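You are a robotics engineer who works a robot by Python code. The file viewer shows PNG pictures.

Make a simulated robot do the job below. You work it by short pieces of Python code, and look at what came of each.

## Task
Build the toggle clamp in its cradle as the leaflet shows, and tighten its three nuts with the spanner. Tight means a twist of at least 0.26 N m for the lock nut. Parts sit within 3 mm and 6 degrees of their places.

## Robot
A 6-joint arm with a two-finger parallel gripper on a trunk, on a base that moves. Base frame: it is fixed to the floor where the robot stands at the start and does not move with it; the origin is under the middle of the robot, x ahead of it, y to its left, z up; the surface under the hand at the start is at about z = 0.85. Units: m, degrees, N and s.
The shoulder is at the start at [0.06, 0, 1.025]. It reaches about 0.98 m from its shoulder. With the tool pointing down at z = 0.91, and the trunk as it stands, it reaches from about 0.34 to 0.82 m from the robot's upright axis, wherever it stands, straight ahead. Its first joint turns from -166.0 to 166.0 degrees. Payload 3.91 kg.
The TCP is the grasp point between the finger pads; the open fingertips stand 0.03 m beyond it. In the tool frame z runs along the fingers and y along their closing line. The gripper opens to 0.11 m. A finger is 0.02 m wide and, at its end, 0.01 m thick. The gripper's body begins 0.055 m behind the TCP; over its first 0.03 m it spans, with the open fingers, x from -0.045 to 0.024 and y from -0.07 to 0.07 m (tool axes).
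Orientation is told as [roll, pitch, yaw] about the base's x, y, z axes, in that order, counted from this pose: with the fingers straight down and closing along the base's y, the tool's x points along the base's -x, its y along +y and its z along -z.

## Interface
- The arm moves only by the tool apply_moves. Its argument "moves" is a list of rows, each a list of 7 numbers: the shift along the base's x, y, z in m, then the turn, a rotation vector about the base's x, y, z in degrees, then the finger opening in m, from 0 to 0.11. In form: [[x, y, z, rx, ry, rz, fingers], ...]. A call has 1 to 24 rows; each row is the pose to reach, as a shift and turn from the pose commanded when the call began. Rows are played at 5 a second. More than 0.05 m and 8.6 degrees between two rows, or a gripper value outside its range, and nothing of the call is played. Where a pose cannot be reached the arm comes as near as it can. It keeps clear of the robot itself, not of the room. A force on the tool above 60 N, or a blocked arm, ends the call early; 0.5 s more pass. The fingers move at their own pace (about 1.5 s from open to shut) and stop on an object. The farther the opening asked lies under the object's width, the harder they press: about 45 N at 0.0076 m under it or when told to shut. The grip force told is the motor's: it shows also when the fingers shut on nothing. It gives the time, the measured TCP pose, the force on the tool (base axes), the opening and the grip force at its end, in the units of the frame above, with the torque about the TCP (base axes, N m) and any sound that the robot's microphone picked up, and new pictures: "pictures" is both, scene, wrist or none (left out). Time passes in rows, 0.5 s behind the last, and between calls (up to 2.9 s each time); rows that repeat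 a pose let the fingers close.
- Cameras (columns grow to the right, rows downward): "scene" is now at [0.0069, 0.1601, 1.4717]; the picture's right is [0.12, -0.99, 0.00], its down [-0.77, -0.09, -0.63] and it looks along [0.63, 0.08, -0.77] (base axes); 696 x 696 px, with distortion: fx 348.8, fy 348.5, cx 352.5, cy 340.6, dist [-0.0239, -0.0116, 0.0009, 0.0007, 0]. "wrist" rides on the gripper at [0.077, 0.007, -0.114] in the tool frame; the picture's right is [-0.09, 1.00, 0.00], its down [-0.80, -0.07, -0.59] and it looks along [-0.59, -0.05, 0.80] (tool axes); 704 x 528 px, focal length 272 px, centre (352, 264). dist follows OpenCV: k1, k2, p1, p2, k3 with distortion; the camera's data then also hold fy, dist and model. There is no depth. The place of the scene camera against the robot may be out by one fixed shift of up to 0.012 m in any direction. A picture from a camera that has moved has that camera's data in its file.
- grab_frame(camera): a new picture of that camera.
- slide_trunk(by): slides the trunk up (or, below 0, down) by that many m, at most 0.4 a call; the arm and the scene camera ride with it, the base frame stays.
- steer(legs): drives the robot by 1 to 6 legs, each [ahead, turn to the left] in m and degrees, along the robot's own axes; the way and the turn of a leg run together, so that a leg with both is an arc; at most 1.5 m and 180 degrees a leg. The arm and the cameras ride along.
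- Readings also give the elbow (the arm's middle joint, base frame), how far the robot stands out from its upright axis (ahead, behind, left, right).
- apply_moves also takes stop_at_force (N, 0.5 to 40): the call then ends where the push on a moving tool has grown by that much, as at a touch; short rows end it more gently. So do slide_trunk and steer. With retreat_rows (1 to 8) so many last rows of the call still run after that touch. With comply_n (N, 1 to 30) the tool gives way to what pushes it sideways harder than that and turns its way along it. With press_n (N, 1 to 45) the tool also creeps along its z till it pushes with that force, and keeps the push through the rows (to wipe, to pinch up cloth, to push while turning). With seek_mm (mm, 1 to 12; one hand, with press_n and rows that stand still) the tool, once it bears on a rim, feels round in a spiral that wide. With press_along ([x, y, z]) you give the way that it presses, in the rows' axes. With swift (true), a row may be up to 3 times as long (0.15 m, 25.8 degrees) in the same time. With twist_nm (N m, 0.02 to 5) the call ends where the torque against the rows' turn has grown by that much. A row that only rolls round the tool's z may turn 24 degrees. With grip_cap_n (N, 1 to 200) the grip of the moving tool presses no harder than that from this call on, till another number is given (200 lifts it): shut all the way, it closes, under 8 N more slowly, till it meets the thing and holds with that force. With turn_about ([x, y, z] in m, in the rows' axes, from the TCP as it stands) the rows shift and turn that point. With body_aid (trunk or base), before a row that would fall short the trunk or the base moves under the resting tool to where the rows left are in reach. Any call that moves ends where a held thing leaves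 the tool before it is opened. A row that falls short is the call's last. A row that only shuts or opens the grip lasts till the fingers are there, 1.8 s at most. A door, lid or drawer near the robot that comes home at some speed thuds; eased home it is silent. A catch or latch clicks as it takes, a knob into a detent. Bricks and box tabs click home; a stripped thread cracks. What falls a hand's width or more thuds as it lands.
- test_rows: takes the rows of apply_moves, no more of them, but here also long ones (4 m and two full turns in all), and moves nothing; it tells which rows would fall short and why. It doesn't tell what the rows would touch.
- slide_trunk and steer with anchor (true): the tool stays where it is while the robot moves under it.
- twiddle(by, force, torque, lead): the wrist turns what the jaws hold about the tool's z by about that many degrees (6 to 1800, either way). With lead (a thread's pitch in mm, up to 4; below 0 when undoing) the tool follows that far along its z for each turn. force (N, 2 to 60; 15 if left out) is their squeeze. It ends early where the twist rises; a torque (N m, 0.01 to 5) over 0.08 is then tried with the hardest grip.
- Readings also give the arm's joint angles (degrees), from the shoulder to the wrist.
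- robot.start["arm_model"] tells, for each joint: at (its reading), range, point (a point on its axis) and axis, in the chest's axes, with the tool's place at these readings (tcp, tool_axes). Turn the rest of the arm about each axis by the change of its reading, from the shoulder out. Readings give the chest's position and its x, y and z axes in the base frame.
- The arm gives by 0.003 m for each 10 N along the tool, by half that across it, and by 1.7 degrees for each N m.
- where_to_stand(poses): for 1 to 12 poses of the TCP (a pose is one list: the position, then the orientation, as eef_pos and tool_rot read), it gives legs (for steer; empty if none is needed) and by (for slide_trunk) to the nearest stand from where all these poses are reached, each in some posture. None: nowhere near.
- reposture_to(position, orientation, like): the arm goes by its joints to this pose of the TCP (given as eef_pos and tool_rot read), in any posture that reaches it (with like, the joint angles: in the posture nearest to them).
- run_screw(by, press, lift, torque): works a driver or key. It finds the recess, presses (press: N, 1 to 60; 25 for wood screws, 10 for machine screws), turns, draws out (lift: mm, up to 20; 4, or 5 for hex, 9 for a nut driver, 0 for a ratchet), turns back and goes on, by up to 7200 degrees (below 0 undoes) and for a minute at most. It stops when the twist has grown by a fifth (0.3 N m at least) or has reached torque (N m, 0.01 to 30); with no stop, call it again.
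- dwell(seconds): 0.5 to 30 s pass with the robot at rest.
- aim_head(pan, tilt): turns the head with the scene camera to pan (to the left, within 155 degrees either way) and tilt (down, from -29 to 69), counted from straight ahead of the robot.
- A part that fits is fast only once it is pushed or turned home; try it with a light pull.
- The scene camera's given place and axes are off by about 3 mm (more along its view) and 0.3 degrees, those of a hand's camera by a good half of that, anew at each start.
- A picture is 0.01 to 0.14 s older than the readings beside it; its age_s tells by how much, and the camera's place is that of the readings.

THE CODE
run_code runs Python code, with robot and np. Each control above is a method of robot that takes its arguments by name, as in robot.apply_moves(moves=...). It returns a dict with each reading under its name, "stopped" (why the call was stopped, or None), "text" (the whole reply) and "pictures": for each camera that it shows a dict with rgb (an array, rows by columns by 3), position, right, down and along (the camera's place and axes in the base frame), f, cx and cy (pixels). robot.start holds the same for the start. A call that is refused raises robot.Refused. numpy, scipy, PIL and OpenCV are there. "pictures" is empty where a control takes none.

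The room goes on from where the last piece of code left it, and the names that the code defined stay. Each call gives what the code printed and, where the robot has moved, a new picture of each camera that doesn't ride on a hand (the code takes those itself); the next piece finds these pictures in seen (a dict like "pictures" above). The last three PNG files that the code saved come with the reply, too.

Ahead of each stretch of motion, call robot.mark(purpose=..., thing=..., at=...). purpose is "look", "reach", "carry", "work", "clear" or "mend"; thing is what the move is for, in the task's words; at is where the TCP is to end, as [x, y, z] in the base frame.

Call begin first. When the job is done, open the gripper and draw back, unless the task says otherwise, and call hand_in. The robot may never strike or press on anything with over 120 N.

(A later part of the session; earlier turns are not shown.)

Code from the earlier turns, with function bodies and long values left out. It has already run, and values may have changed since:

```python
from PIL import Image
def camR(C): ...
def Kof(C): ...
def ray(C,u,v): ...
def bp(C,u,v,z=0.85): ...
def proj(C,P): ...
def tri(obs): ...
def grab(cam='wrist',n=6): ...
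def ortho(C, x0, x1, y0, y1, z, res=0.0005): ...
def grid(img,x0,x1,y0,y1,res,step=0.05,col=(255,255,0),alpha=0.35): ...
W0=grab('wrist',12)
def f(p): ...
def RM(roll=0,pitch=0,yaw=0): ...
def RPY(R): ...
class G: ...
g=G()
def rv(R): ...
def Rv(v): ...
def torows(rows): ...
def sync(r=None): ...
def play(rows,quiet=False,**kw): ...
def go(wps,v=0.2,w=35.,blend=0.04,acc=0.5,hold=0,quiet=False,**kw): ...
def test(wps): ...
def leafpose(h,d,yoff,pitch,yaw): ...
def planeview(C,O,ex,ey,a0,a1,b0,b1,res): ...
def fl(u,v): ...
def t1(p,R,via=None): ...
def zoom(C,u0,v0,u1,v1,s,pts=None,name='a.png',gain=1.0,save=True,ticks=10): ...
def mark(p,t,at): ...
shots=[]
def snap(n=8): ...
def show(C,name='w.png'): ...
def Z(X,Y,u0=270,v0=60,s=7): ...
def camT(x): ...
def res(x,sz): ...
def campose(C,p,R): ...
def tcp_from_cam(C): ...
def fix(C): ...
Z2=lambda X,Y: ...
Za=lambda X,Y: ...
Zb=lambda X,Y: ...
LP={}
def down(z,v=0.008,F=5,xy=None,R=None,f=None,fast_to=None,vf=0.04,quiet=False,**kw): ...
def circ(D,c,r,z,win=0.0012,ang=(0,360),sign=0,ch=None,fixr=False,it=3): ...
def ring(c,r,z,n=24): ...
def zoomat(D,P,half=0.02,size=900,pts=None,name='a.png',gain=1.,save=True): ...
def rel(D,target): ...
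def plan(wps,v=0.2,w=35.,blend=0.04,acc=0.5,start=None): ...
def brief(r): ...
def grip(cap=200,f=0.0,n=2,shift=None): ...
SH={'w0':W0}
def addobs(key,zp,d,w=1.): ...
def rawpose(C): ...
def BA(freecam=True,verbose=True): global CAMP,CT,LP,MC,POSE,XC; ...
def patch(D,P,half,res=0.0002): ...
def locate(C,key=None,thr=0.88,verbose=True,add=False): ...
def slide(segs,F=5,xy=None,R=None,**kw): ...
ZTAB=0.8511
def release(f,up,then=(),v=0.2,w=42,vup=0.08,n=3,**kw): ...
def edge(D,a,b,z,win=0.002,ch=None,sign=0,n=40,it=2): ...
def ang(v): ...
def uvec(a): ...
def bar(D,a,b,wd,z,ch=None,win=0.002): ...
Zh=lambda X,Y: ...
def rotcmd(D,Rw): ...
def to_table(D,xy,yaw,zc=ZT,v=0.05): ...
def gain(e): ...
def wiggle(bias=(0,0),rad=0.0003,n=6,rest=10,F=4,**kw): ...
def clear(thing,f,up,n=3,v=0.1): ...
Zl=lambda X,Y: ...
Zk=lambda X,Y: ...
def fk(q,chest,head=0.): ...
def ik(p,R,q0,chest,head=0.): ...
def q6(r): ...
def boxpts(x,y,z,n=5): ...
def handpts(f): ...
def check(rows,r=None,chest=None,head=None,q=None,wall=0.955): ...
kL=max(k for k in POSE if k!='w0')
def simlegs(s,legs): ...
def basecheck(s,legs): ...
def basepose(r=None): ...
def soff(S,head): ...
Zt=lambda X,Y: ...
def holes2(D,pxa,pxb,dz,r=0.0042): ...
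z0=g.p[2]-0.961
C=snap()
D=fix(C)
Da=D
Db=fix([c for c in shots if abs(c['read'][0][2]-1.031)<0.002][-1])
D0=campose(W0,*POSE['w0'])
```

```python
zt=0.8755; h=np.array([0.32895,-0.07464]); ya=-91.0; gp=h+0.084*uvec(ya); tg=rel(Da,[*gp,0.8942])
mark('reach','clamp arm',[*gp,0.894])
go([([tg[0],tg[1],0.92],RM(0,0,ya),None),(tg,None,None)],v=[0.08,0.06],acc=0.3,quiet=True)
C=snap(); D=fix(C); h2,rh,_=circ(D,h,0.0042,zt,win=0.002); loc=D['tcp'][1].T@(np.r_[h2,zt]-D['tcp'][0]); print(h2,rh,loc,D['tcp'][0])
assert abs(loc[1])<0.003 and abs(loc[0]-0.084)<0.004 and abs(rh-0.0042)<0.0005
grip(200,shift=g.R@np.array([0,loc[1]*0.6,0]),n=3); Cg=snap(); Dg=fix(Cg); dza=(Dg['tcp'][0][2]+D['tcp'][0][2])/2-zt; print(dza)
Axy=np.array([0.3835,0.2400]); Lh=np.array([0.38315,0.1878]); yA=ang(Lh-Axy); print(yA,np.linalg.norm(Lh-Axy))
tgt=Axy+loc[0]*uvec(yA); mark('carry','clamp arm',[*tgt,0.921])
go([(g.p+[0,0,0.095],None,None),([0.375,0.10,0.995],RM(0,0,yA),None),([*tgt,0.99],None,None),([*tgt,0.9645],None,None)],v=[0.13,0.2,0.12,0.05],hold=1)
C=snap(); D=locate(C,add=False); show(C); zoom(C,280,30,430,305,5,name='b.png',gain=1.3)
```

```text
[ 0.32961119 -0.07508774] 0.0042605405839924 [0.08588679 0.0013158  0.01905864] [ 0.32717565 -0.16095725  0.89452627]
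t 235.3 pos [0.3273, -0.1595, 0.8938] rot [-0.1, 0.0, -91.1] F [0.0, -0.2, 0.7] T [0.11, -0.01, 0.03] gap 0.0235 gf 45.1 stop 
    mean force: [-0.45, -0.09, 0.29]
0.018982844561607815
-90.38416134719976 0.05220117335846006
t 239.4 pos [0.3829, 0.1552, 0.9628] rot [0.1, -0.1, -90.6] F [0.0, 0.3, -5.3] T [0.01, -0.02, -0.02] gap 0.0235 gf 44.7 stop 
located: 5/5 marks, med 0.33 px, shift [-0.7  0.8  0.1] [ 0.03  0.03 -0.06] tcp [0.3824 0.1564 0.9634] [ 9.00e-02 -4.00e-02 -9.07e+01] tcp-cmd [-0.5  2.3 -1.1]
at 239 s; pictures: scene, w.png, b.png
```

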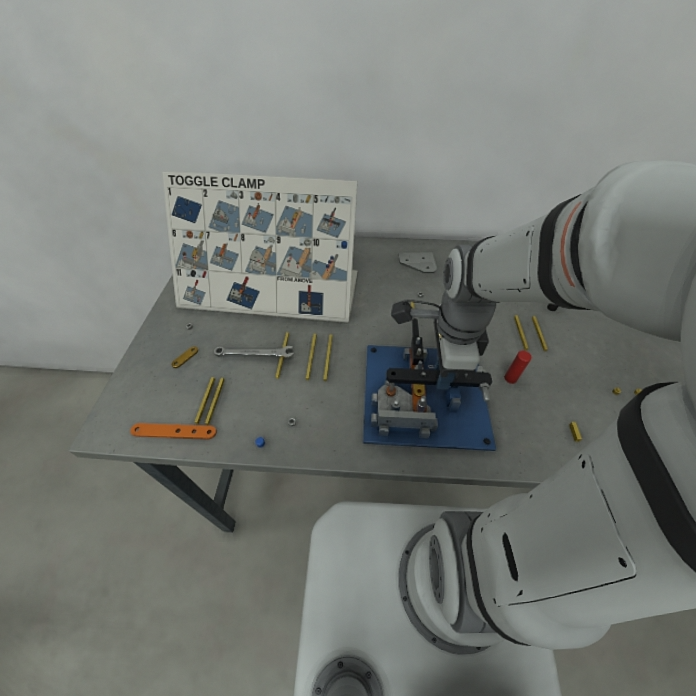

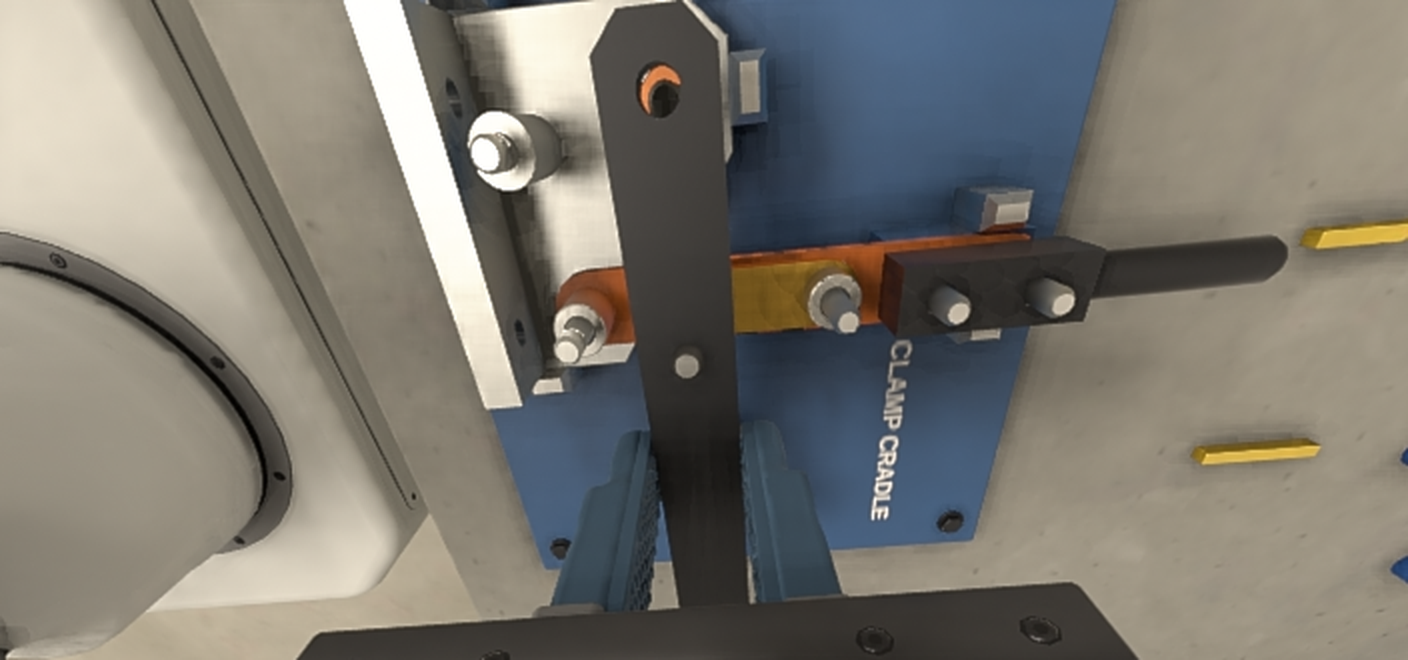

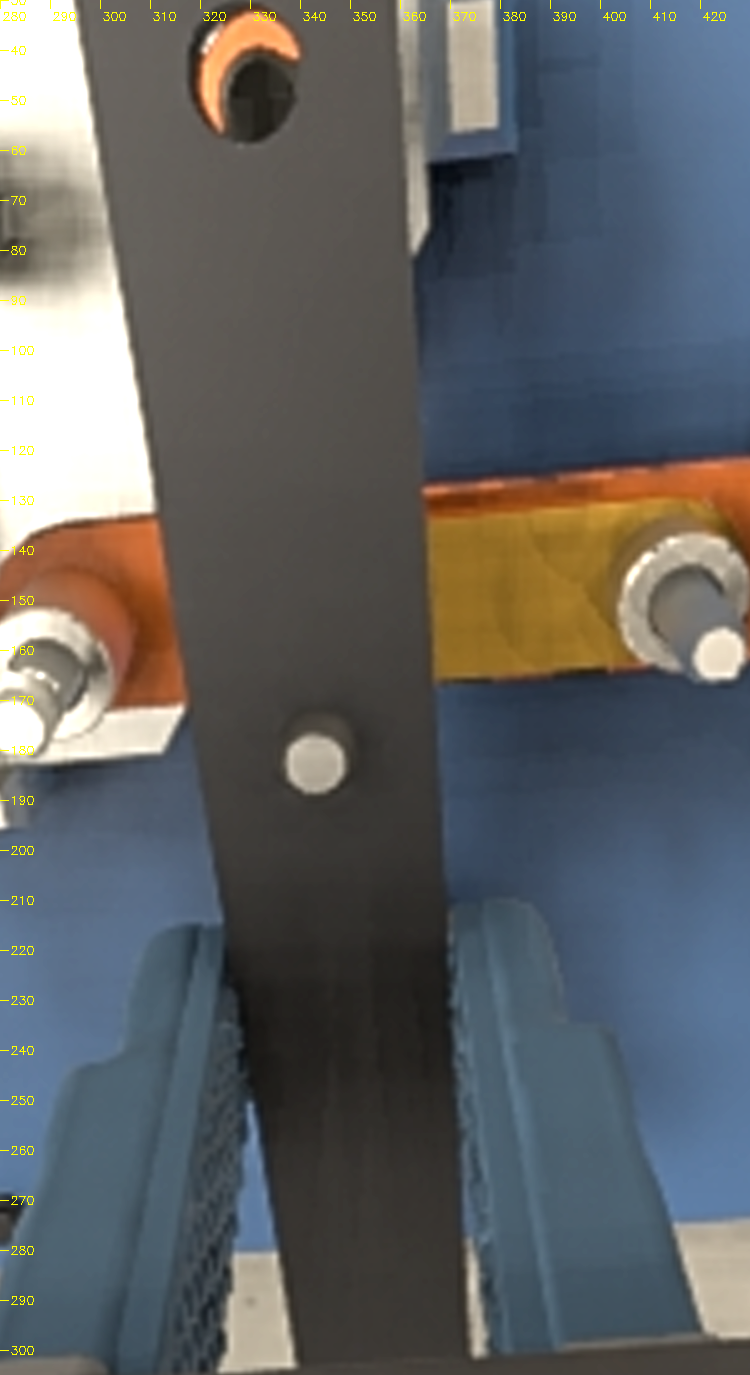

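```python
def tipobs(D,names):
    o={}
    for n in names:
        r_=0.0032 if 'tip' in n else 0.0028
        c,rr,q=circ(D,LP[n],r_,LP[n][2],win=0.001,ch=(1,1,1),sign=-1); o[n]=proj(D,[*c,LP[n][2]])[0]; print(n,((c-LP[n][:2])*1000).round(2),round(rr*1000,2),end=' | ')
    print(); return o
kn=len(shots)-1; o=tipobs(D,['Ctip','Btip','P1','P2','P3'])
addobs(kn,(0,0,1),o); addobs(kn,(0.25,0.25,2),{'fl_or':(484,407),'fl_ir':(522,404),'gh_l':(1012,210)},0.5); addobs(kn,(280,30,5),{'g_f':(473,63)},0.5)
BA(); D=campose(C,*POSE[kn]); p,R=D['tcp']; zt=p[2]-dza
h2,rh,_=circ(D,bp(D,329,45,zt),0.0042,zt); a,b,w1,w2=bar(D,h2+0.005*uvec(-90.6),h2+0.072*uvec(-90.6),0.024,zt); pn=circ(D,h2+0.052*uvec(-90.6),0.0028,zt+0.0045,ch=(1,1,1),sign=-1)
print('hole',h2,rh,'A',LP['Atip'],'dir',ang(b-a),ang(pn[0]-h2),pn,np.linalg.norm(pn[0]-h2),w1,w2)
la,lb,w1,w2=bar(D,[0.399,0.1875],[0.416,0.1872],0.020,0.890,ch=(0,1,-1),win=0.0012); print('link',la,lb,w1,w2)
zoomat(D,[*h2,zt],0.012,size=600,gain=1.5,pts=ring(LP['Atip'],0.0034,0.925))
```

```text
Ctip [-0.11 -0.03] 3.1 | Btip [-0.25 -0.11] 3.06 | P1 [ 0.05 -0.16] 2.78 | P2 [ 0.46 -0.43] 2.83 | P3 [ 0.15 -0.09] 2.83 | 
hand-eye [ 0.0019  0.0012  0.0009  0.1638  0.2338 -0.0377  0.0288  0.001   0.0095
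 -0.    ] rms px 0.22
worst [((4, 'Btip'), [-0.5, 1.1]), ((4, 'g_f'), [0.9, -0.2]), ((5, 'ga_n'), [0.4, 0.7]), ((51, 'gh_l'), [-0.7, 0.2]), ((18, 'g_f'), [0.7, -0.4])]
w0 [-0.4  0.2  0. ] [ 0.01  0.03 -0.04]
3 [-0.  -0.3 -0.5] [ 0.02 -0.01 -0.  ]
4 [-0.6  0.1 -0.3] [-0.02  0.06  0.02]
5 [ 0.6 -0.4 -0.6] [ 0.   -0.04 -0.02]
10 [ 0.1 -0.6  0.7] [-0.02 -0.03 -0.04]
11 [-0.3 -0.6 -0.1] [-0.01  0.02 -0.  ]
18 [-0.3  0.  -0. ] [-0.01  0.    0.03]
23 [ 0.6 -0.  -0.2] [ 0.04 -0.03 -0.01]
36 [0.4 0.4 0.6] [ 0.01 -0.02 -0.02]
40 [ 0.1 -0.   0.6] [0.03 0.03 0.07]
46 [0.5 0.6 0. ] [0.01 0.01 0.02]
51 [-0.7  0.6 -0.2] [-0.01  0.04 -0.01]
hole [0.38398071 0.24051278] 0.003813053995522841 A [0.38328363 0.23975423 0.92493411] dir -90.77676306142881 -91.20568275985363 (array([0.38289688, 0.1890152 ]), np.float64(0.002844912347538572), 0.036707775637666626) 0.051508980634479236 0.02383751963355447 0.023946458163744026
link [0.39900291 0.18766796] [0.41599907 0.1871493 ] 0.02069225898481013 0.020544975787299243
at 239 s; pictures: a.png
```

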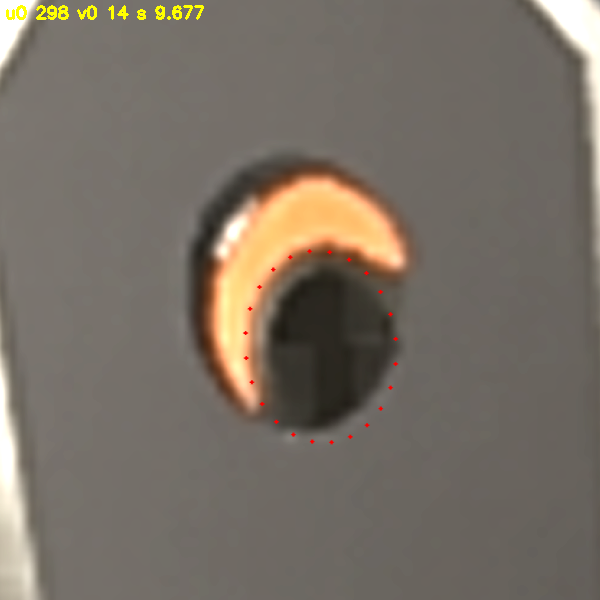

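```python
Dg=campose(Cg,*D['tcp']); hg,rg,_=circ(Dg,bp(Dg,329,44.4,zt),0.0042,zt); print(hg,rg,bp(D,329,44.4,zt),circ(Dg,pn[0],0.0028,zt+0.0045,ch=(1,1,1),sign=-1))
Axy=LP['Atip'][:2].copy(); DL=campose(SH[kL],*POSE[kL]); Lh=circ(DL,[0.3831,0.1878],0.0042,0.890)[0]; print(Axy,Lh,ang(Lh-Axy),np.linalg.norm(Lh-Axy))
dyaw=ang(Lh-Axy)-ang(pn[0]-hg); print('turn',dyaw,'err',(hg-Axy)*1000)
newp=np.r_[Axy,0]+Rv([0,0,dyaw])@np.r_[p[:2]-hg,0]; sh=newp[:2]-p[:2]; print(sh*1000)
z0=g.p[2]-p[2]
go([(np.r_[g.p[:2]+gain(sh),z0+0.959],Rv([0,0,dyaw])@g.R,None)],v=0.012,acc=0.3,hold=1)
C=snap(); D=locate(C); p,R=D['tcp']; zt=p[2]-dza; Dg=campose(Cg,p,R); hg,rg,_=circ(Dg,bp(Dg,329,44.4,zt),0.0042,zt); pn=circ(D,hg+0.052*uvec(-90.4),0.0028,zt+0.0045,ch=(1,1,1),sign=-1)
print('err',(hg-Axy)*1000,(pn[0]-Lh)*1000); zoomat(D,[*hg,zt],0.012,size=600,gain=1.5,pts=np.r_[ring(LP['Atip'],0.0032,0.925),ring(hg,0.0042,zt)])
```

```text
[0.38354536 0.24086962] 0.004211578289873459 [0.38375013 0.24089685 0.94405455] (array([0.38293083, 0.18905476]), np.float64(0.002848424996703984), 0.03758352060800955)
[0.38328363 0.23975423] [0.38303056 0.18750273] -90.27749359602424 0.05225210739771076
turn 0.43899658299991984 err [0.26173279 1.11538831]
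[ 0.38667108 -1.12154722]
t 240.6 pos [0.383, 0.1551, 0.961] rot [0.1, -0.1, -90.2] F [-0.1, -0.3, -4.4] T [0.03, -0.01, 0.01] gap 0.0235 gf 44.6 stop 
located: 12/12 marks, med 0.16 px, shift [-0.9 -0.  -1.5] [-0.04  0.05  0.04] tcp [0.3825 0.1552 0.9597] [ 7.000e-02 -1.100e-01 -9.016e+01] tcp-cmd [-0.7  1.9 -0.7]
err [-0.35632246  0.05411093] [-0.30743663  0.4533715 ]
at 241 s; pictures: scene, a.png
```

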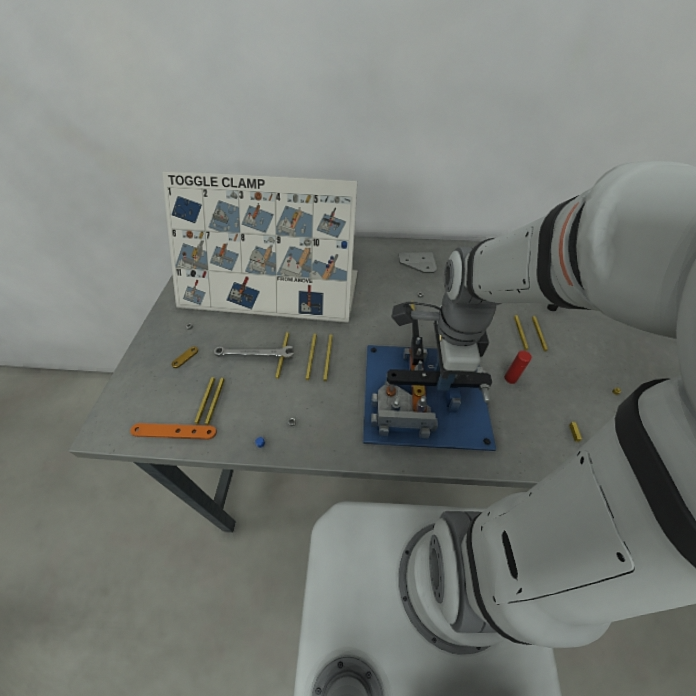

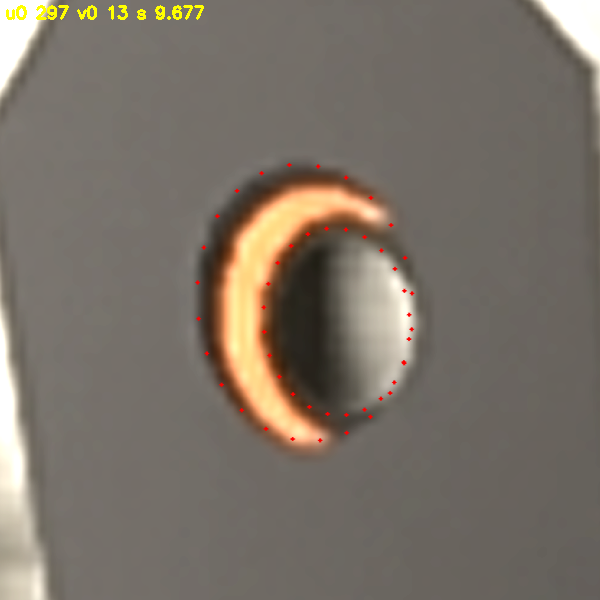

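```python
z0=g.p[2]-p[2]
r=slide([(z0+0.944,0.009),(z0+0.929,0.02),(z0+0.915,0.008)],F=7,xy=g.p[:2]+[0.00022,0])
C=snap(); D=locate(C); p,R=D['tcp']; zt=p[2]-dza; Dg=campose(Cg,p,R); hg,rg,_=circ(Dg,bp(Dg,329,44.4,zt),0.0042,zt); pn=circ(D,hg+0.052*uvec(-90.4),0.0028,zt+0.0045,ch=(1,1,1),sign=-1)
print('err',(hg-Axy)*1000,(pn[0]-Lh)*1000); show(C)
```

```text
t 243.7 pos [0.3831, 0.1551, 0.9383] rot [0.2, -0.3, -90.3] F [0.1, 1.0, -5.2] T [-0.22, -0.01, -0.06] gap 0.0235 gf 45.4 stop stopped in row 13: the force on the tool changed by as much as was ask
located: 10/10 marks, med 0.22 px, shift [ 0.   0.4 -0.6] [0.01 0.01 0.13] tcp [0.3831 0.1553 0.9377] [  0.19  -0.29 -90.16] tcp-cmd [ 0.   0.2 -0.6]
err [0.31143449 0.06140601] [ 0.2634423  -1.02037143]
at 244 s; pictures: scene, w.png
```

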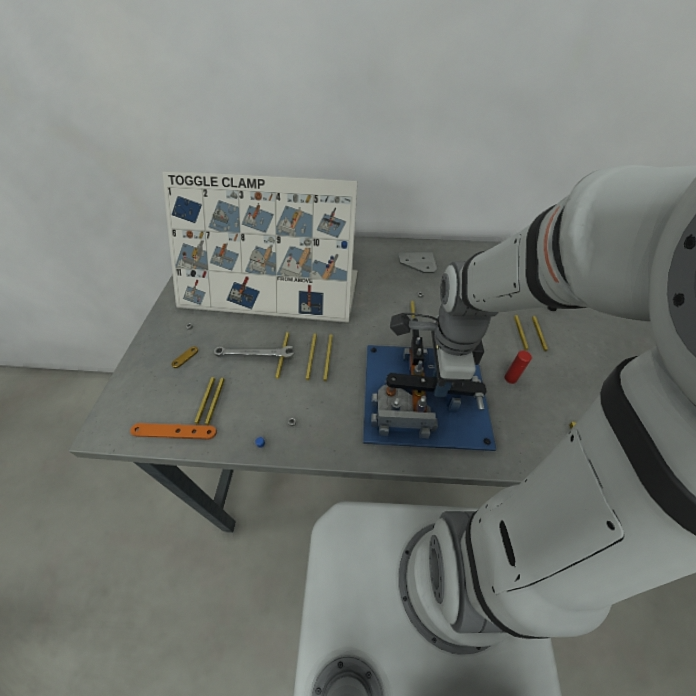

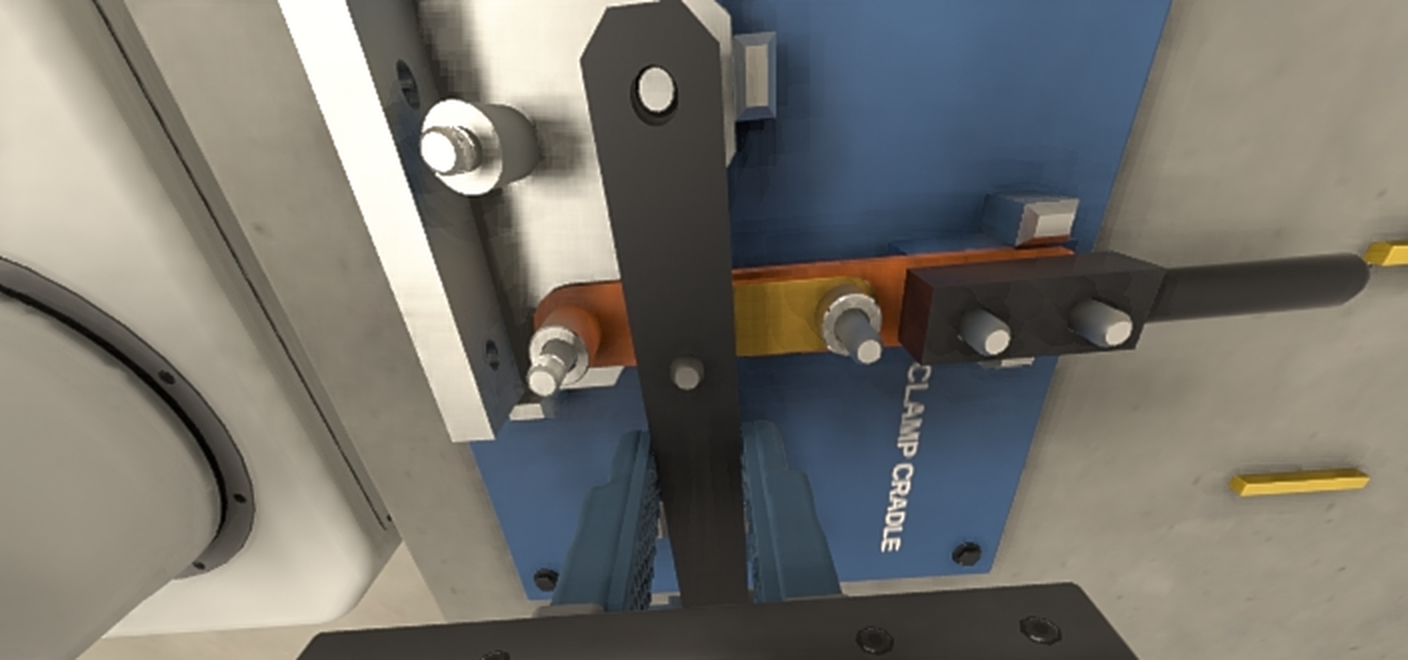

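```python
def armtilt(C,D,z_guess):
    p,R=D['tcp']; out=[]
    h=bp(D,328,45,z_guess)[:2]
    for s0,s1 in [(0.0,0.02),(0.022,0.042),(0.055,0.072)]:
        a,b,w1,w2=bar(D,h+s0*uvec(-90.3),h+s1*uvec(-90.3),0.0245,z_guess,win=0.0025); out.append(((a+b)/2,(w1+w2)/2))
    return out
Dg=campose(Cg,p,R); ref=armtilt(Cg,Dg,zt); cur=armtilt(C,D,zt); cz=D['position'][2]
for (a,w0),(b,w1) in zip(ref,cur): print(a.round(4),b.round(4),round(w0*1000,2),round(w1*1000,2),'rise mm',round((cz-zt)*(1-w0/w1)*1000,2))
a_=zoom(Cg,280,0,380,230,5,save=False,gain=1.5); b_=zoom(C,280,0,380,230,5,save=False,gain=1.5); Image.fromarray(np.hstack([a_,b_])).save('a.png')
print(robot.dwell(seconds=0.5)['text']) if False else None
```

```text
[0.3836 0.2297] [0.3829 0.2297] 23.95 25.54 rise mm 8.2
[0.3835 0.2077] [0.3831 0.2077] 23.85 25.12 rise mm 6.63
[0.3836 0.1762] [0.3832 0.1762] 24.19 24.43 rise mm 1.31
at 244 s; pictures: a.png
```

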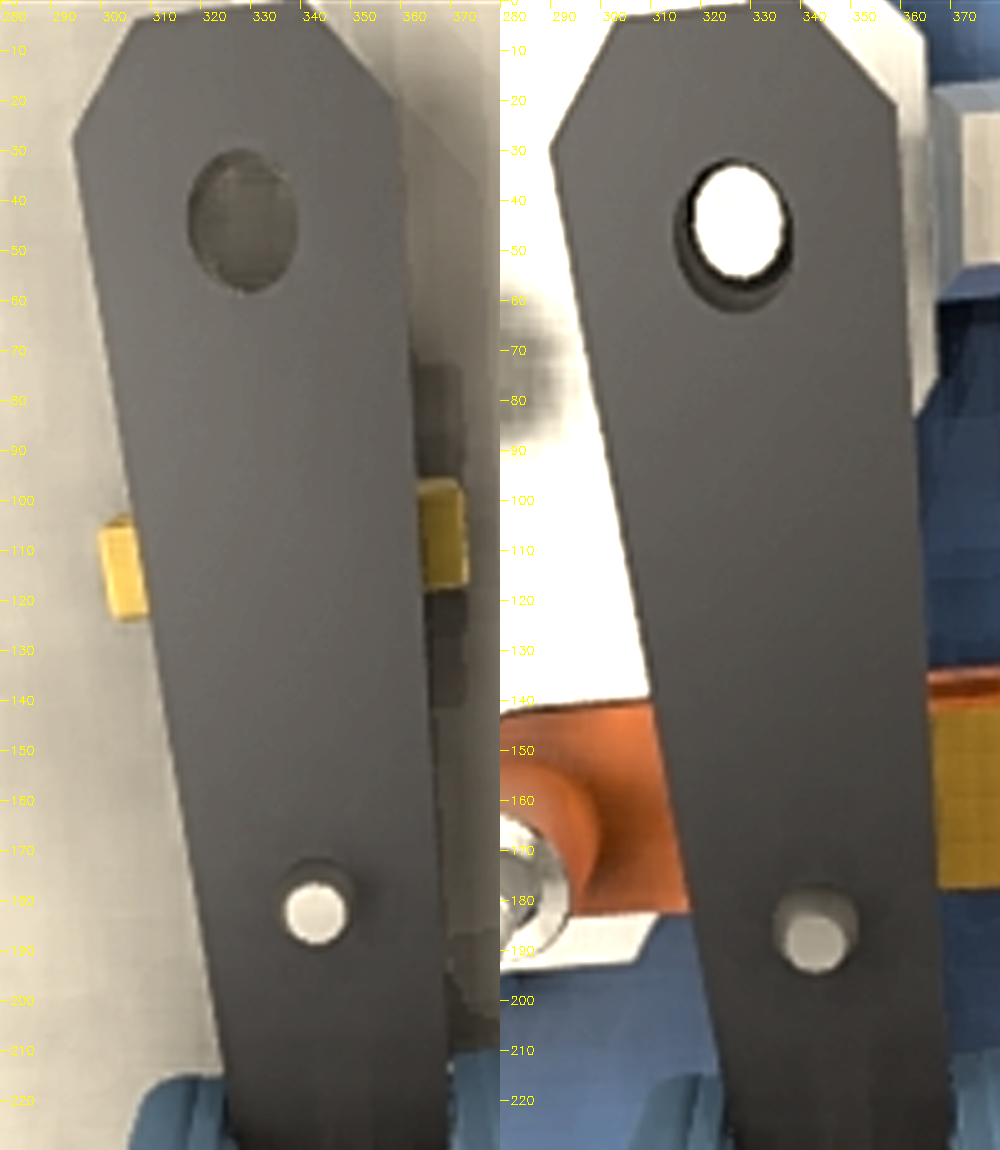

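```python
piv=np.array([Axy[0],Axy[1],0.917]); Rx=Rv([-6.6,0,0]); pn_=piv+Rx@(p-piv)+[-0.0002,0,0.0015]
mark('mend','clamp arm',pn_)
rows=[]
for s in np.linspace(0,1,6)[1:]:
    s=0.5-0.5*np.cos(np.pi*s); Rs_=Rv([-6.6*s,0,0]); rows.append((g.p+(piv+Rs_@(p-piv)+s*np.array([-0.0002,0,0.0015])-p),Rs_@g.R,g.f))
play(rows+rows[-1:])
C=snap(); D=locate(C); p,R=D['tcp']; zt=0.9305
for a,w in armtilt(C,D,zt): print(a.round(4),round(w*1000,2),'z',round(D['position'][2]-(D['position'][2]-zt)*0.02395/w,4))
zoomat(D,[*Axy,zt],0.012,size=700,gain=1.5,pts=np.r_[ring(LP['Atip'],0.0032,0.925),ring(Axy,0.0042,zt)])
```

```text
t 245.0 pos [0.3831, 0.158, 0.9493] rot [0.2, -6.4, -90.2] F [0.7, -1.1, -3.4] T [0.01, -0.06, -0.1] gap 0.0235 gf 45.0 stop 
located: 7/7 marks, med 0.12 px, shift [-0.9 -0.8 -0.2] [-0.06  0.03 -0.02] tcp [0.3826 0.1578 0.9489] [  0.22  -6.5  -90.28] tcp-cmd [-0.3 -0.3 -0.5]
[0.3831 0.2304] 23.87 z 0.9301
[0.383  0.2084] 23.87 z 0.9301
[0.3828 0.1769] 23.77 z 0.9296
at 245 s; pictures: scene, a.png
```

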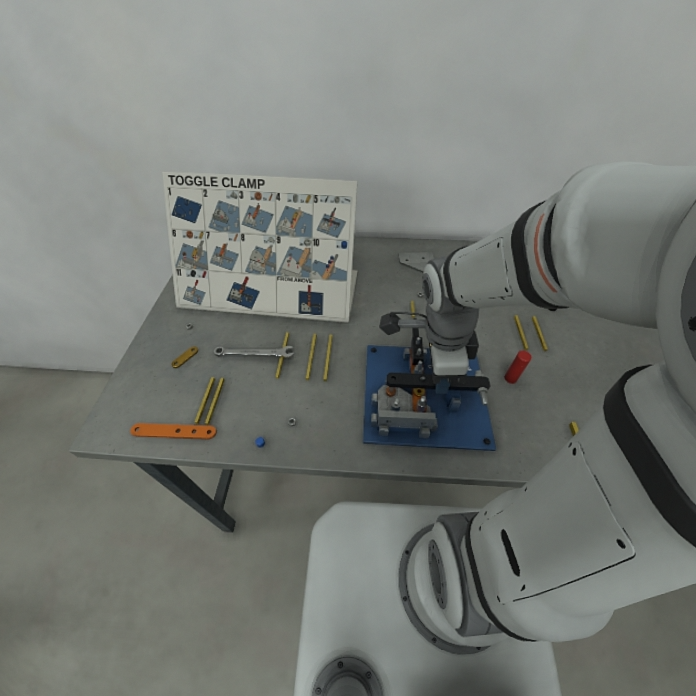

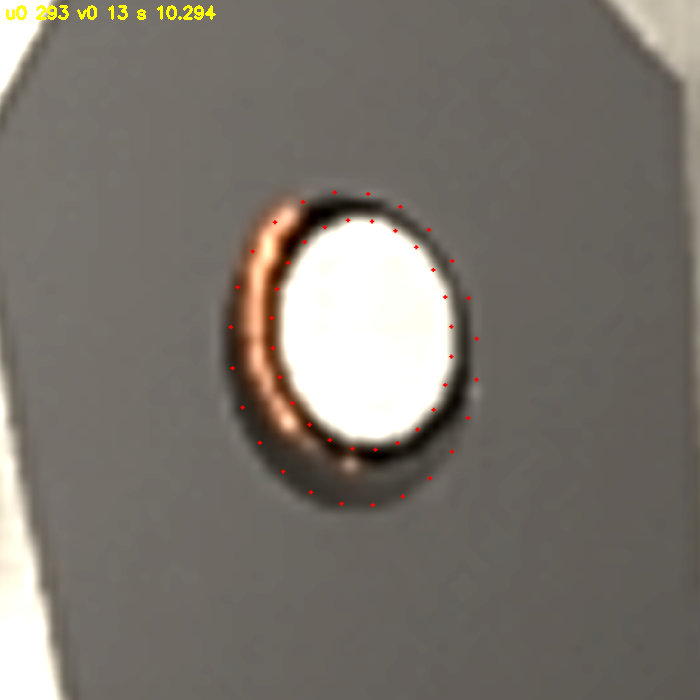

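```python
z0=g.p[2]
r=slide([(z0-0.0003,0.001),(z0-0.005,0.003)],F=2.5,xy=g.p[:2]+[0.00022,0.00018])
C=snap(); D=locate(C); p,R=D['tcp']; zt=p[2]-0.0189
zoomat(D,[*Axy,zt],0.012,size=700,gain=1.5,pts=np.r_[ring(LP['Atip'],0.0032,0.925),ring(Axy,0.0042,zt)])
```

```text
t 246.6 pos [0.3841, 0.158, 0.9477] rot [0.1, -6.6, -90.3] F [0.3, 0.9, -4.7] T [0.04, 0.0, 0.01] gap 0.0235 gf 44.8 stop stopped in row 5: the force on the tool changed by as much as was aske
located: 7/7 marks, med 0.15 px, shift [-0.3 -0.2  0.1] [-0.03  0.06  0.1 ] tcp [0.3832 0.1578 0.9483] [ 9.00e-02 -6.60e+00 -9.01e+01] tcp-cmd [-0.9 -0.2  0.6]
at 247 s; pictures: scene, a.png
```

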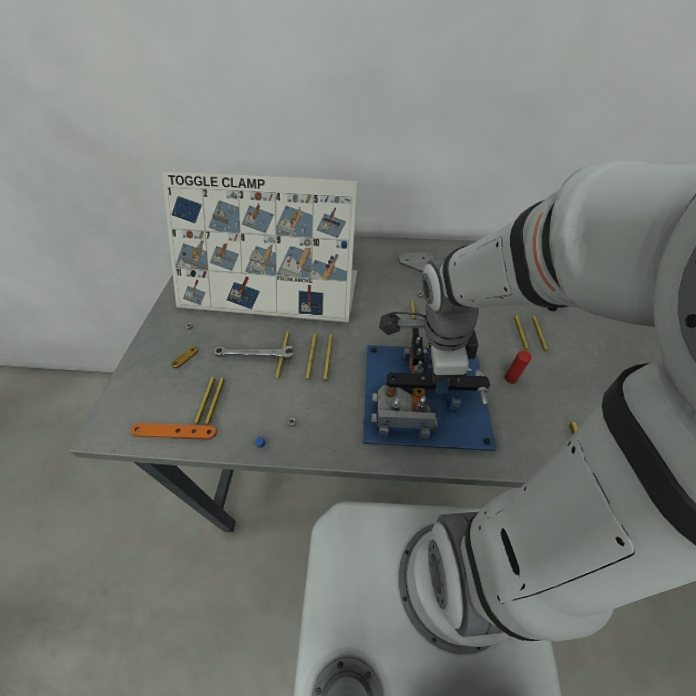

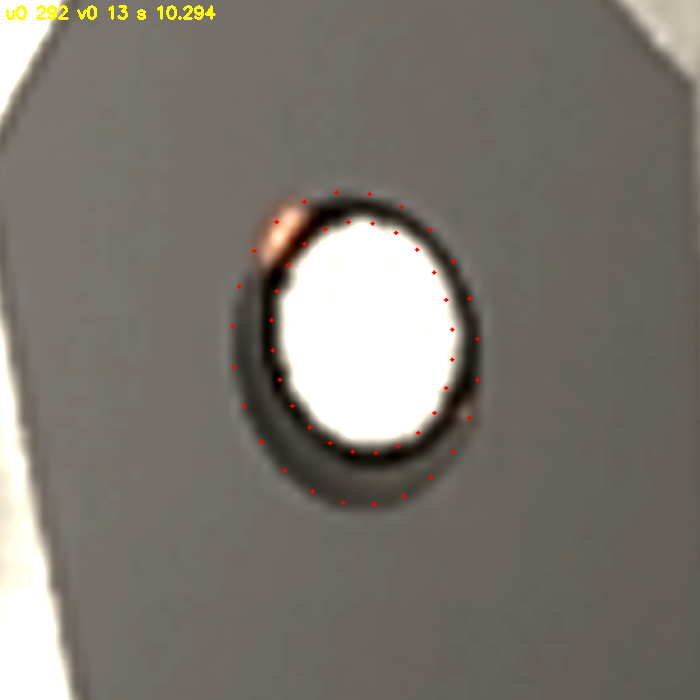

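```python
z0=g.p[2]
r=slide([(z0+0.0008,0.003),(z0-0.005,0.004)],F=2.5,xy=g.p[:2]+[0.00005,0.00028])
C=snap(); D=locate(C); p,R=D['tcp']; zt=p[2]-0.0189
zoomat(D,[*Axy,zt],0.012,size=700,gain=1.5,pts=np.r_[ring(LP['Atip'],0.0032,0.925),ring(Axy,0.0042,zt)])
```

```text
t 248.8 pos [0.3836, 0.1586, 0.943] rot [0.1, -6.6, -90.3] F [-0.7, -0.8, -4.4] T [0.02, 0.02, -0.01] gap 0.0235 gf 44.4 stop 
located: 7/7 marks, med 0.13 px, shift [0.3 0.5 0.4] [-0.03  0.03  0.18] tcp [0.3831 0.1584 0.9435] [  0.11  -6.59 -90.04] tcp-cmd [-1.   0.1  0.8]
at 249 s; pictures: scene, a.png
```

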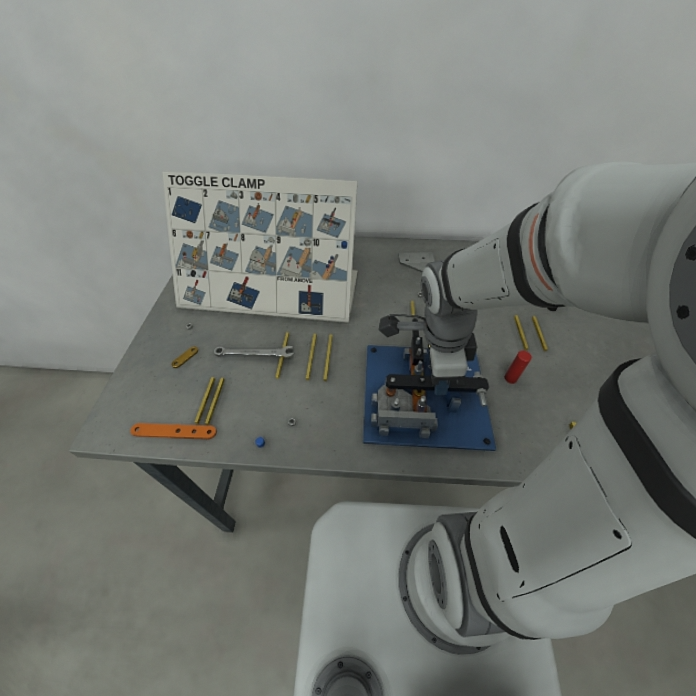

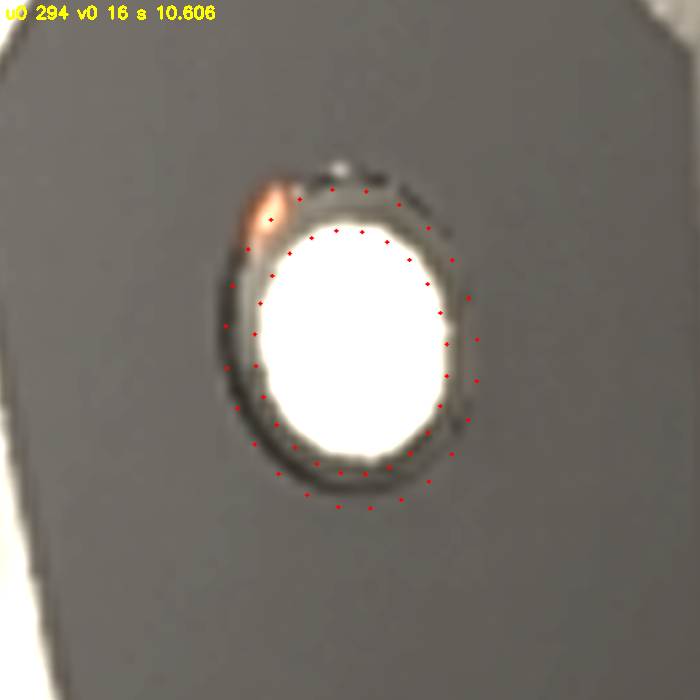

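```python
z0=g.p[2]-p[2]; mark('carry','clamp arm',[p[0],p[1],0.921])
r=slide([(z0+0.929,0.015),(z0+0.916,0.006)],F=3.5)
C=snap(); D=locate(C); p,R=D['tcp']; zt=p[2]-0.0189; show(C)
for a,w in armtilt(C,D,zt): print(a.round(4),round(w*1000,2),'z',round(D['position'][2]-(D['position'][2]-zt)*0.02395/w,4))
```

```text
t 251.2 pos [0.382, 0.1581, 0.9263] rot [0.3, -6.3, -90.4] F [-0.4, 0.4, -4.5] T [0.04, -0.03, -0.06] gap 0.0235 gf 44.8 stop stopped in row 9: the force on the tool changed by as much as was aske
located: 8/8 marks, med 0.16 px, shift [ 0.2 -0.5  0.1] [-0.14  0.04  0.01] tcp [0.3828 0.1575 0.9265] [  0.17  -6.46 -90.34] tcp-cmd [ 0.8 -0.6  0.2]
[0.3834 0.2301] 24.04 z 0.908
[0.3833 0.2081] 24.16 z 0.9086
[0.3831 0.1766] 24.03 z 0.908
at 251 s; pictures: scene, w.png
```

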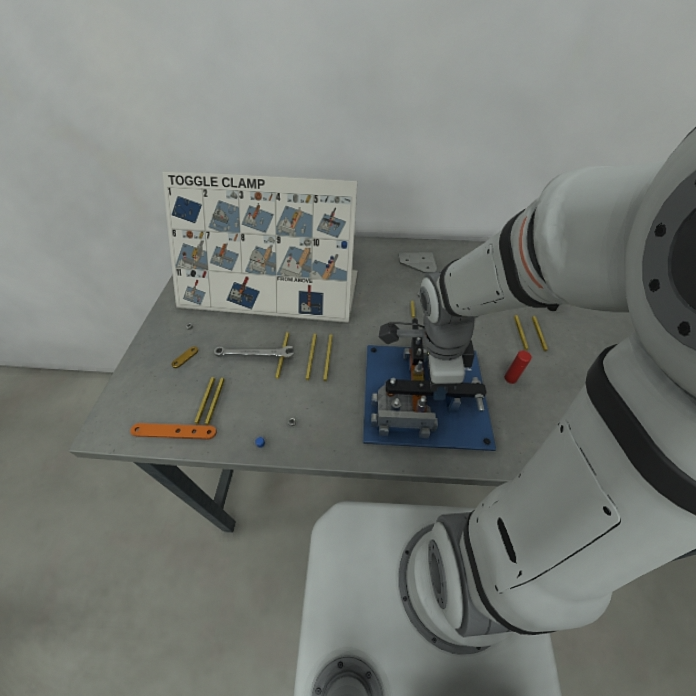

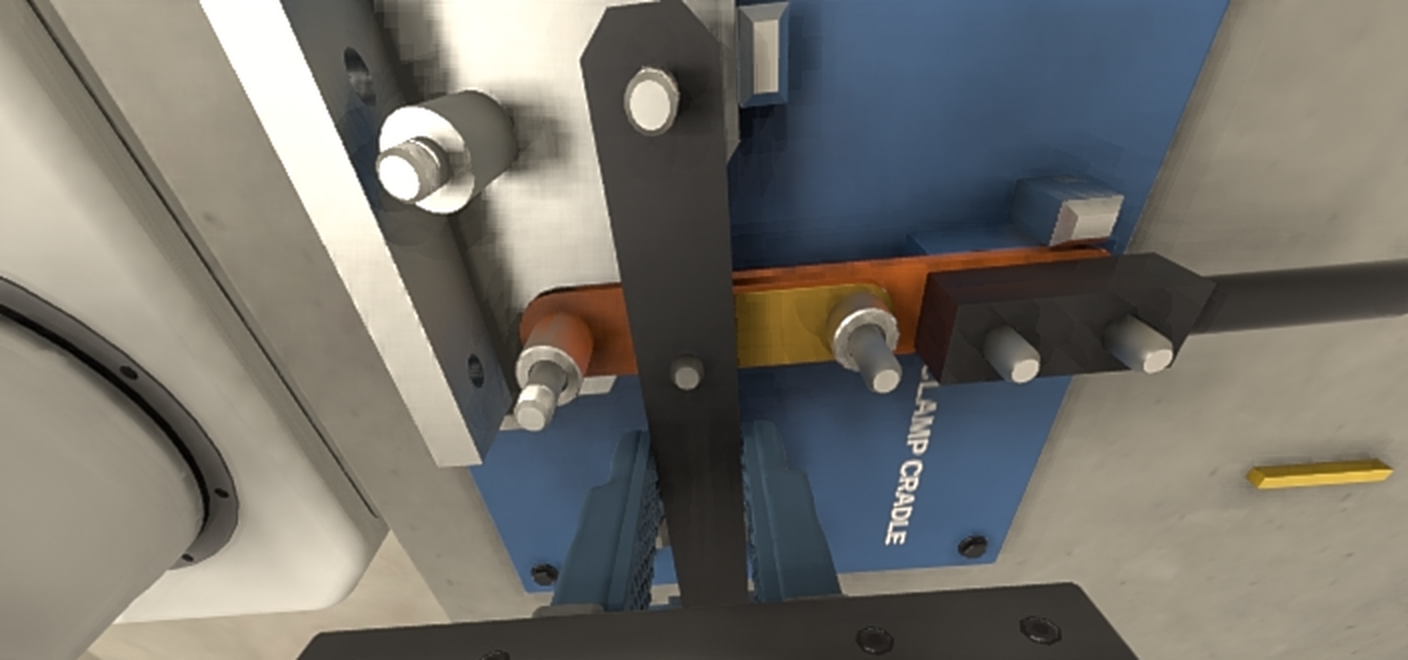

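```python
o=tipobs(D,['Atip','Ctip','Btip','P1','P2','P3'])
zt=0.908
pn=circ(D,bp(D,343,187,zt+0.0045),0.0028,zt+0.0045,ch=(1,1,1),sign=-1,win=0.0008); print('pin',pn)
la,lb,w1,w2=bar(D,[0.398,0.1875],[0.415,0.1872],0.020,0.890,ch=(0,1,-1),win=0.0012); print('link',la,lb,w1,w2,ang(lb-la))
e1=edge(D,[0.397,0.1975],[0.424,0.1970],0.890,win=0.001,ch=(-1,2,-1),sign=-1); e2=edge(D,[0.397,0.1775],[0.415,0.1772],0.890,win=0.0015,ch=(1,1,-1),sign=1); print(e1,ang(e1[1]-e1[0]),e2,ang(e2[1]-e2[0]))
zoomat(D,[0.39,0.186,0.895],0.04,size=1200,gain=1.3,pts=np.r_[ring(Lh,0.0042,0.890),ring(Lh,0.01,0.890,48),ring(LP['P1'],0.01,0.890,48),ring(pn[0],0.0028,zt+0.0045)])
```

```text
Atip [ 0.31 -0.14] 3.02 | Ctip [-0.19 -0.03] 3.1 | Btip [-0.18 -0.07] 3.04 | P1 [ 0.04 -0.12] 2.79 | P2 [ 0.16 -0.27] 2.78 | P3 [ 0.13 -0.15] 2.78 | 
pin (array([0.3830963 , 0.18750045]), np.float64(0.002837510745119975), 0.03499255498062662)
link [0.39800288 0.18766302] [0.41500199 0.18731297] 0.020186917192218674 0.02021305926485011 -1.1796732618673589
(array([0.39700249, 0.19763582]), array([0.42400411, 0.1972226 ])) -0.8767506823373794 (array([0.39699918, 0.17745325]), array([0.41500034, 0.17722045])) -0.7409300841344141
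at 251 s; pictures: a.png
```

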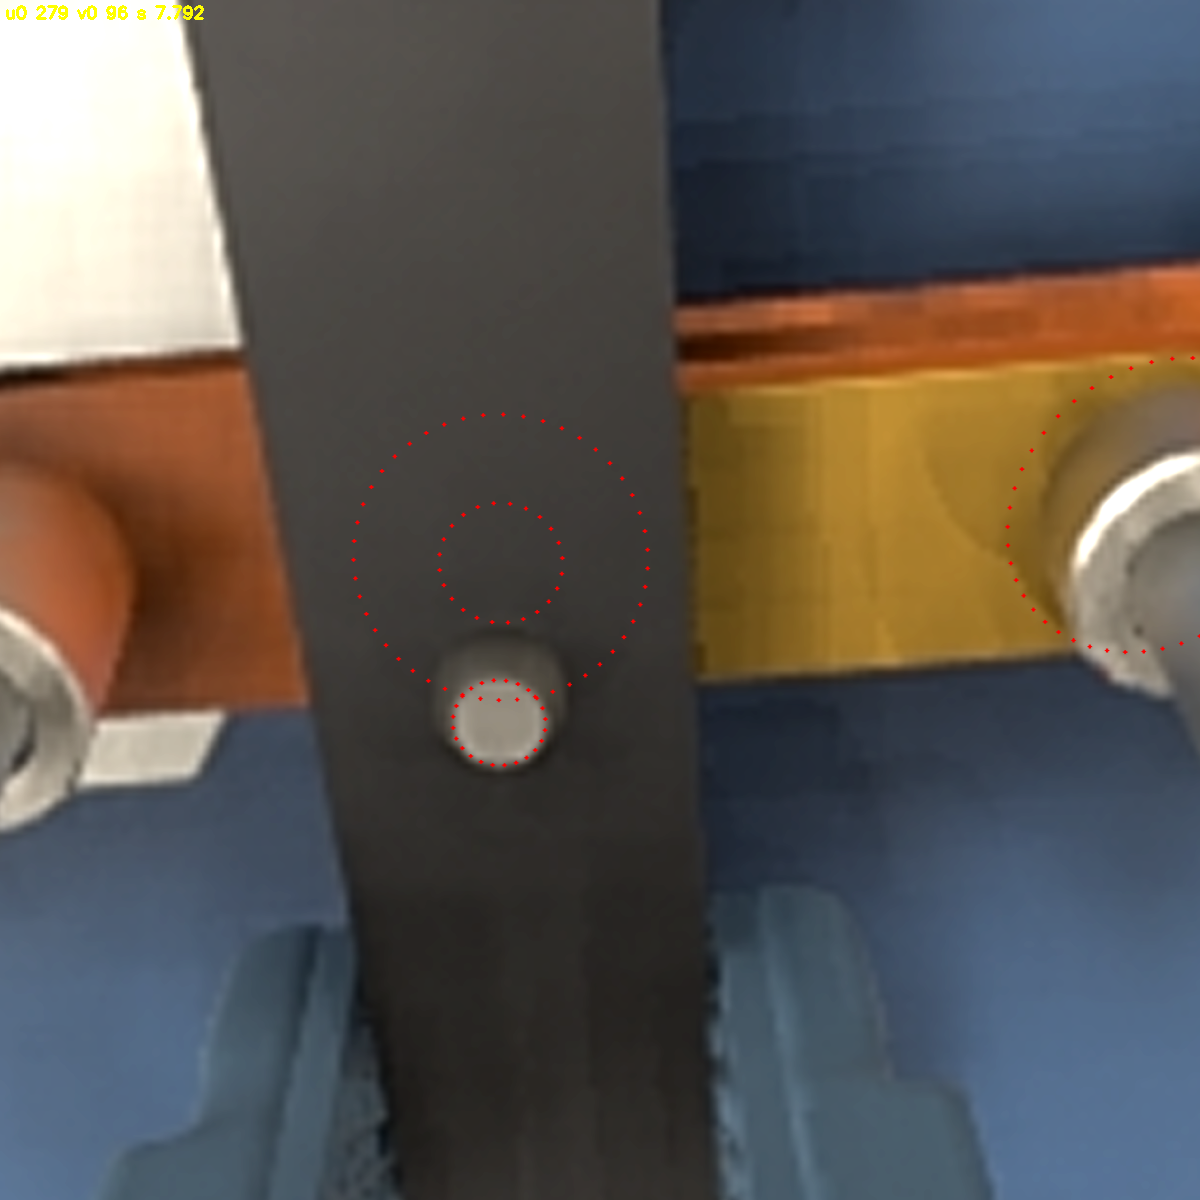

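```python
z0=g.p[2]-p[2]
r=slide([(z0+0.9272,0.003),(z0+0.917,0.005)],F=5,xy=g.p[:2]+[-0.00036,0],R=Rv([0,0,-0.25])@g.R)
C=snap(); D=locate(C); p,R=D['tcp']; zt=p[2]-0.0187; show(C)
for a,w in armtilt(C,D,zt): print(a.round(4),round(w*1000,2),'z',round(D['position'][2]-(D['position'][2]-zt)*0.02395/w,4))
```

```text
t 254.3 pos [0.3824, 0.1574, 0.922] rot [-0.2, -6.6, -90.3] F [0.8, 0.1, -5.2] T [0.02, -0.02, -0.1] gap 0.0235 gf 44.7 stop stopped in row 13: the force on the tool changed by as much as was ask
located: 8/8 marks, med 0.12 px, shift [ 0.6  0.4 -0.7] [-0.08  0.05  0.03] tcp [0.3828 0.1581 0.9213] [ -0.25  -6.66 -90.34] tcp-cmd [ 0.4  0.7 -0.7]
[0.3834 0.2306] 23.95 z 0.9026
[0.3832 0.2086] 23.94 z 0.9026
[0.383  0.1771] 23.99 z 0.9028
at 254 s; pictures: scene, w.png
```

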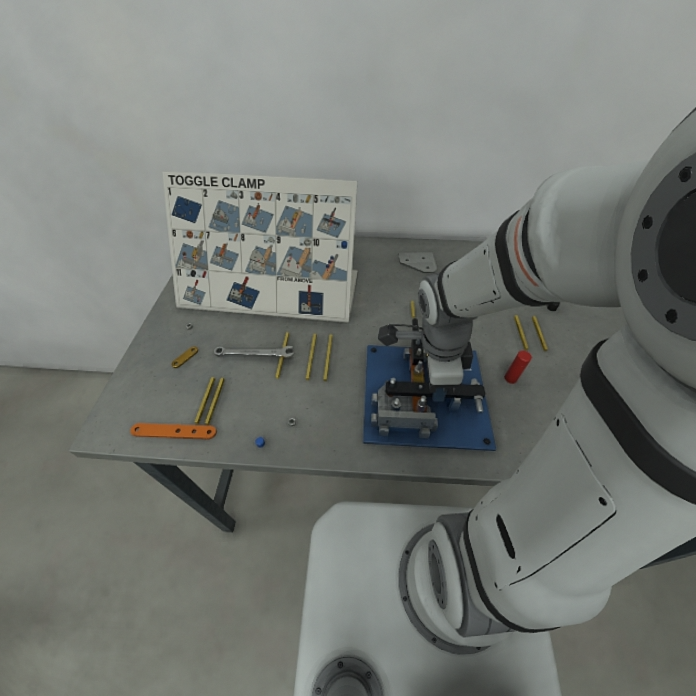

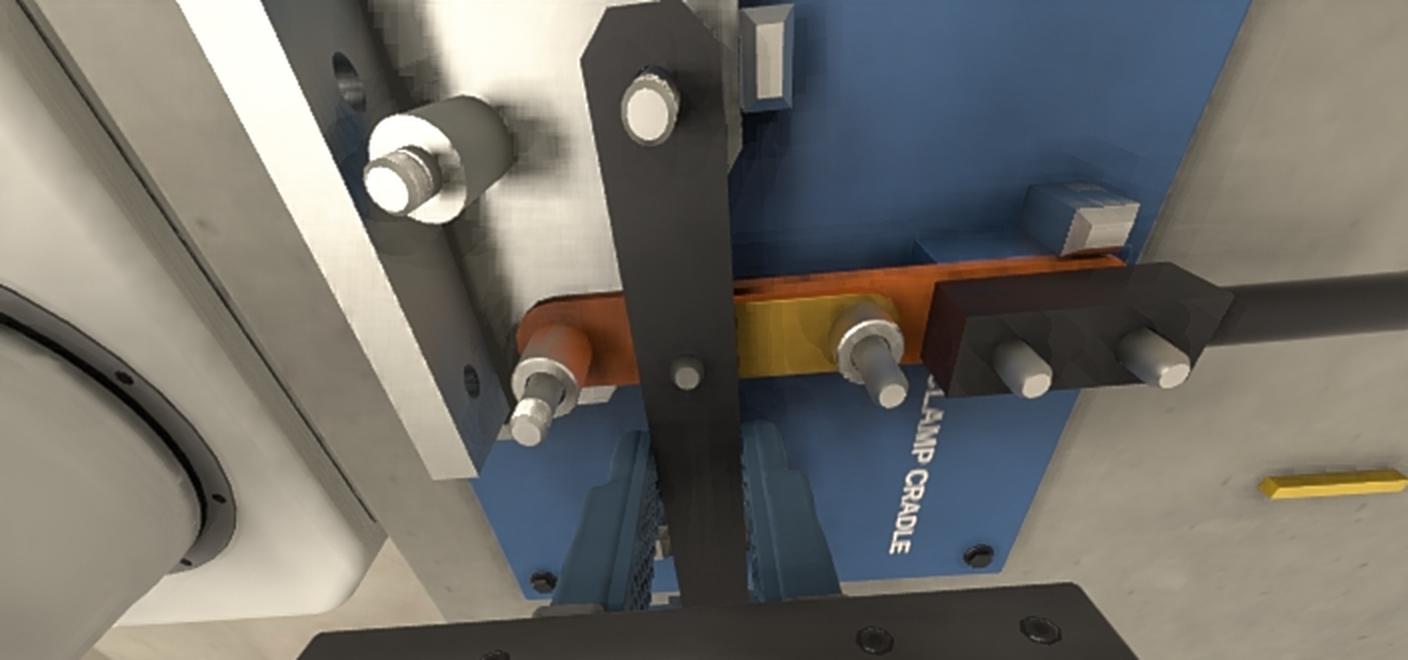

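```python
clear('clamp arm',0.031,0.055)
C=snap(); D=locate(C,add=True); show(C,'w0.png')
mark('reach','orange spacer',[0.696,-0.103,0.881])
go([([0.44,0.12,1.0],RM(0,0,-70),0.034),([0.68,-0.09,0.975],RM(0,0,0),None),([0.696,-0.103,0.925],None,None)],v=[0.15,0.22,0.1],w=42)
C=snap(); D=fix(C); show(C); zt=ZTAB+0.010
c,rr,q=circ(D,[0.696,-0.103],0.0088,zt,ch=(1,0,-1),sign=-1,win=0.003); print(c,rr,circ(D,c,0.0043,zt))
zoomat(D,[*c,zt],0.016,size=500,pts=np.r_[ring(c,0.009,zt),ring(c,0.009,ZTAB)])
```

```text
located: 11/11 marks, med 0.22 px, shift [-0.3  0.1  0.1] [-0.03  0.03 -0.01] tcp [0.3827 0.1574 0.9754] [  0.28  -6.6  -90.41] tcp-cmd [ 0.3  0.  -1.6]
t 260.5 pos [0.6973, -0.1032, 0.9233] rot [0.3, -0.1, 0.0] F [-0.2, 0.2, 1.0] T [0.01, -0.01, -0.01] gap 0.0336 gf 0.1 stop 
[ 0.6960363  -0.10278096] 0.008901544262535662 (array([ 0.69614379, -0.10267572]), np.float64(0.004264850060481376), 0.05488232375744275)
at 260 s; pictures: scene, w0.png, w.png, a.png
```

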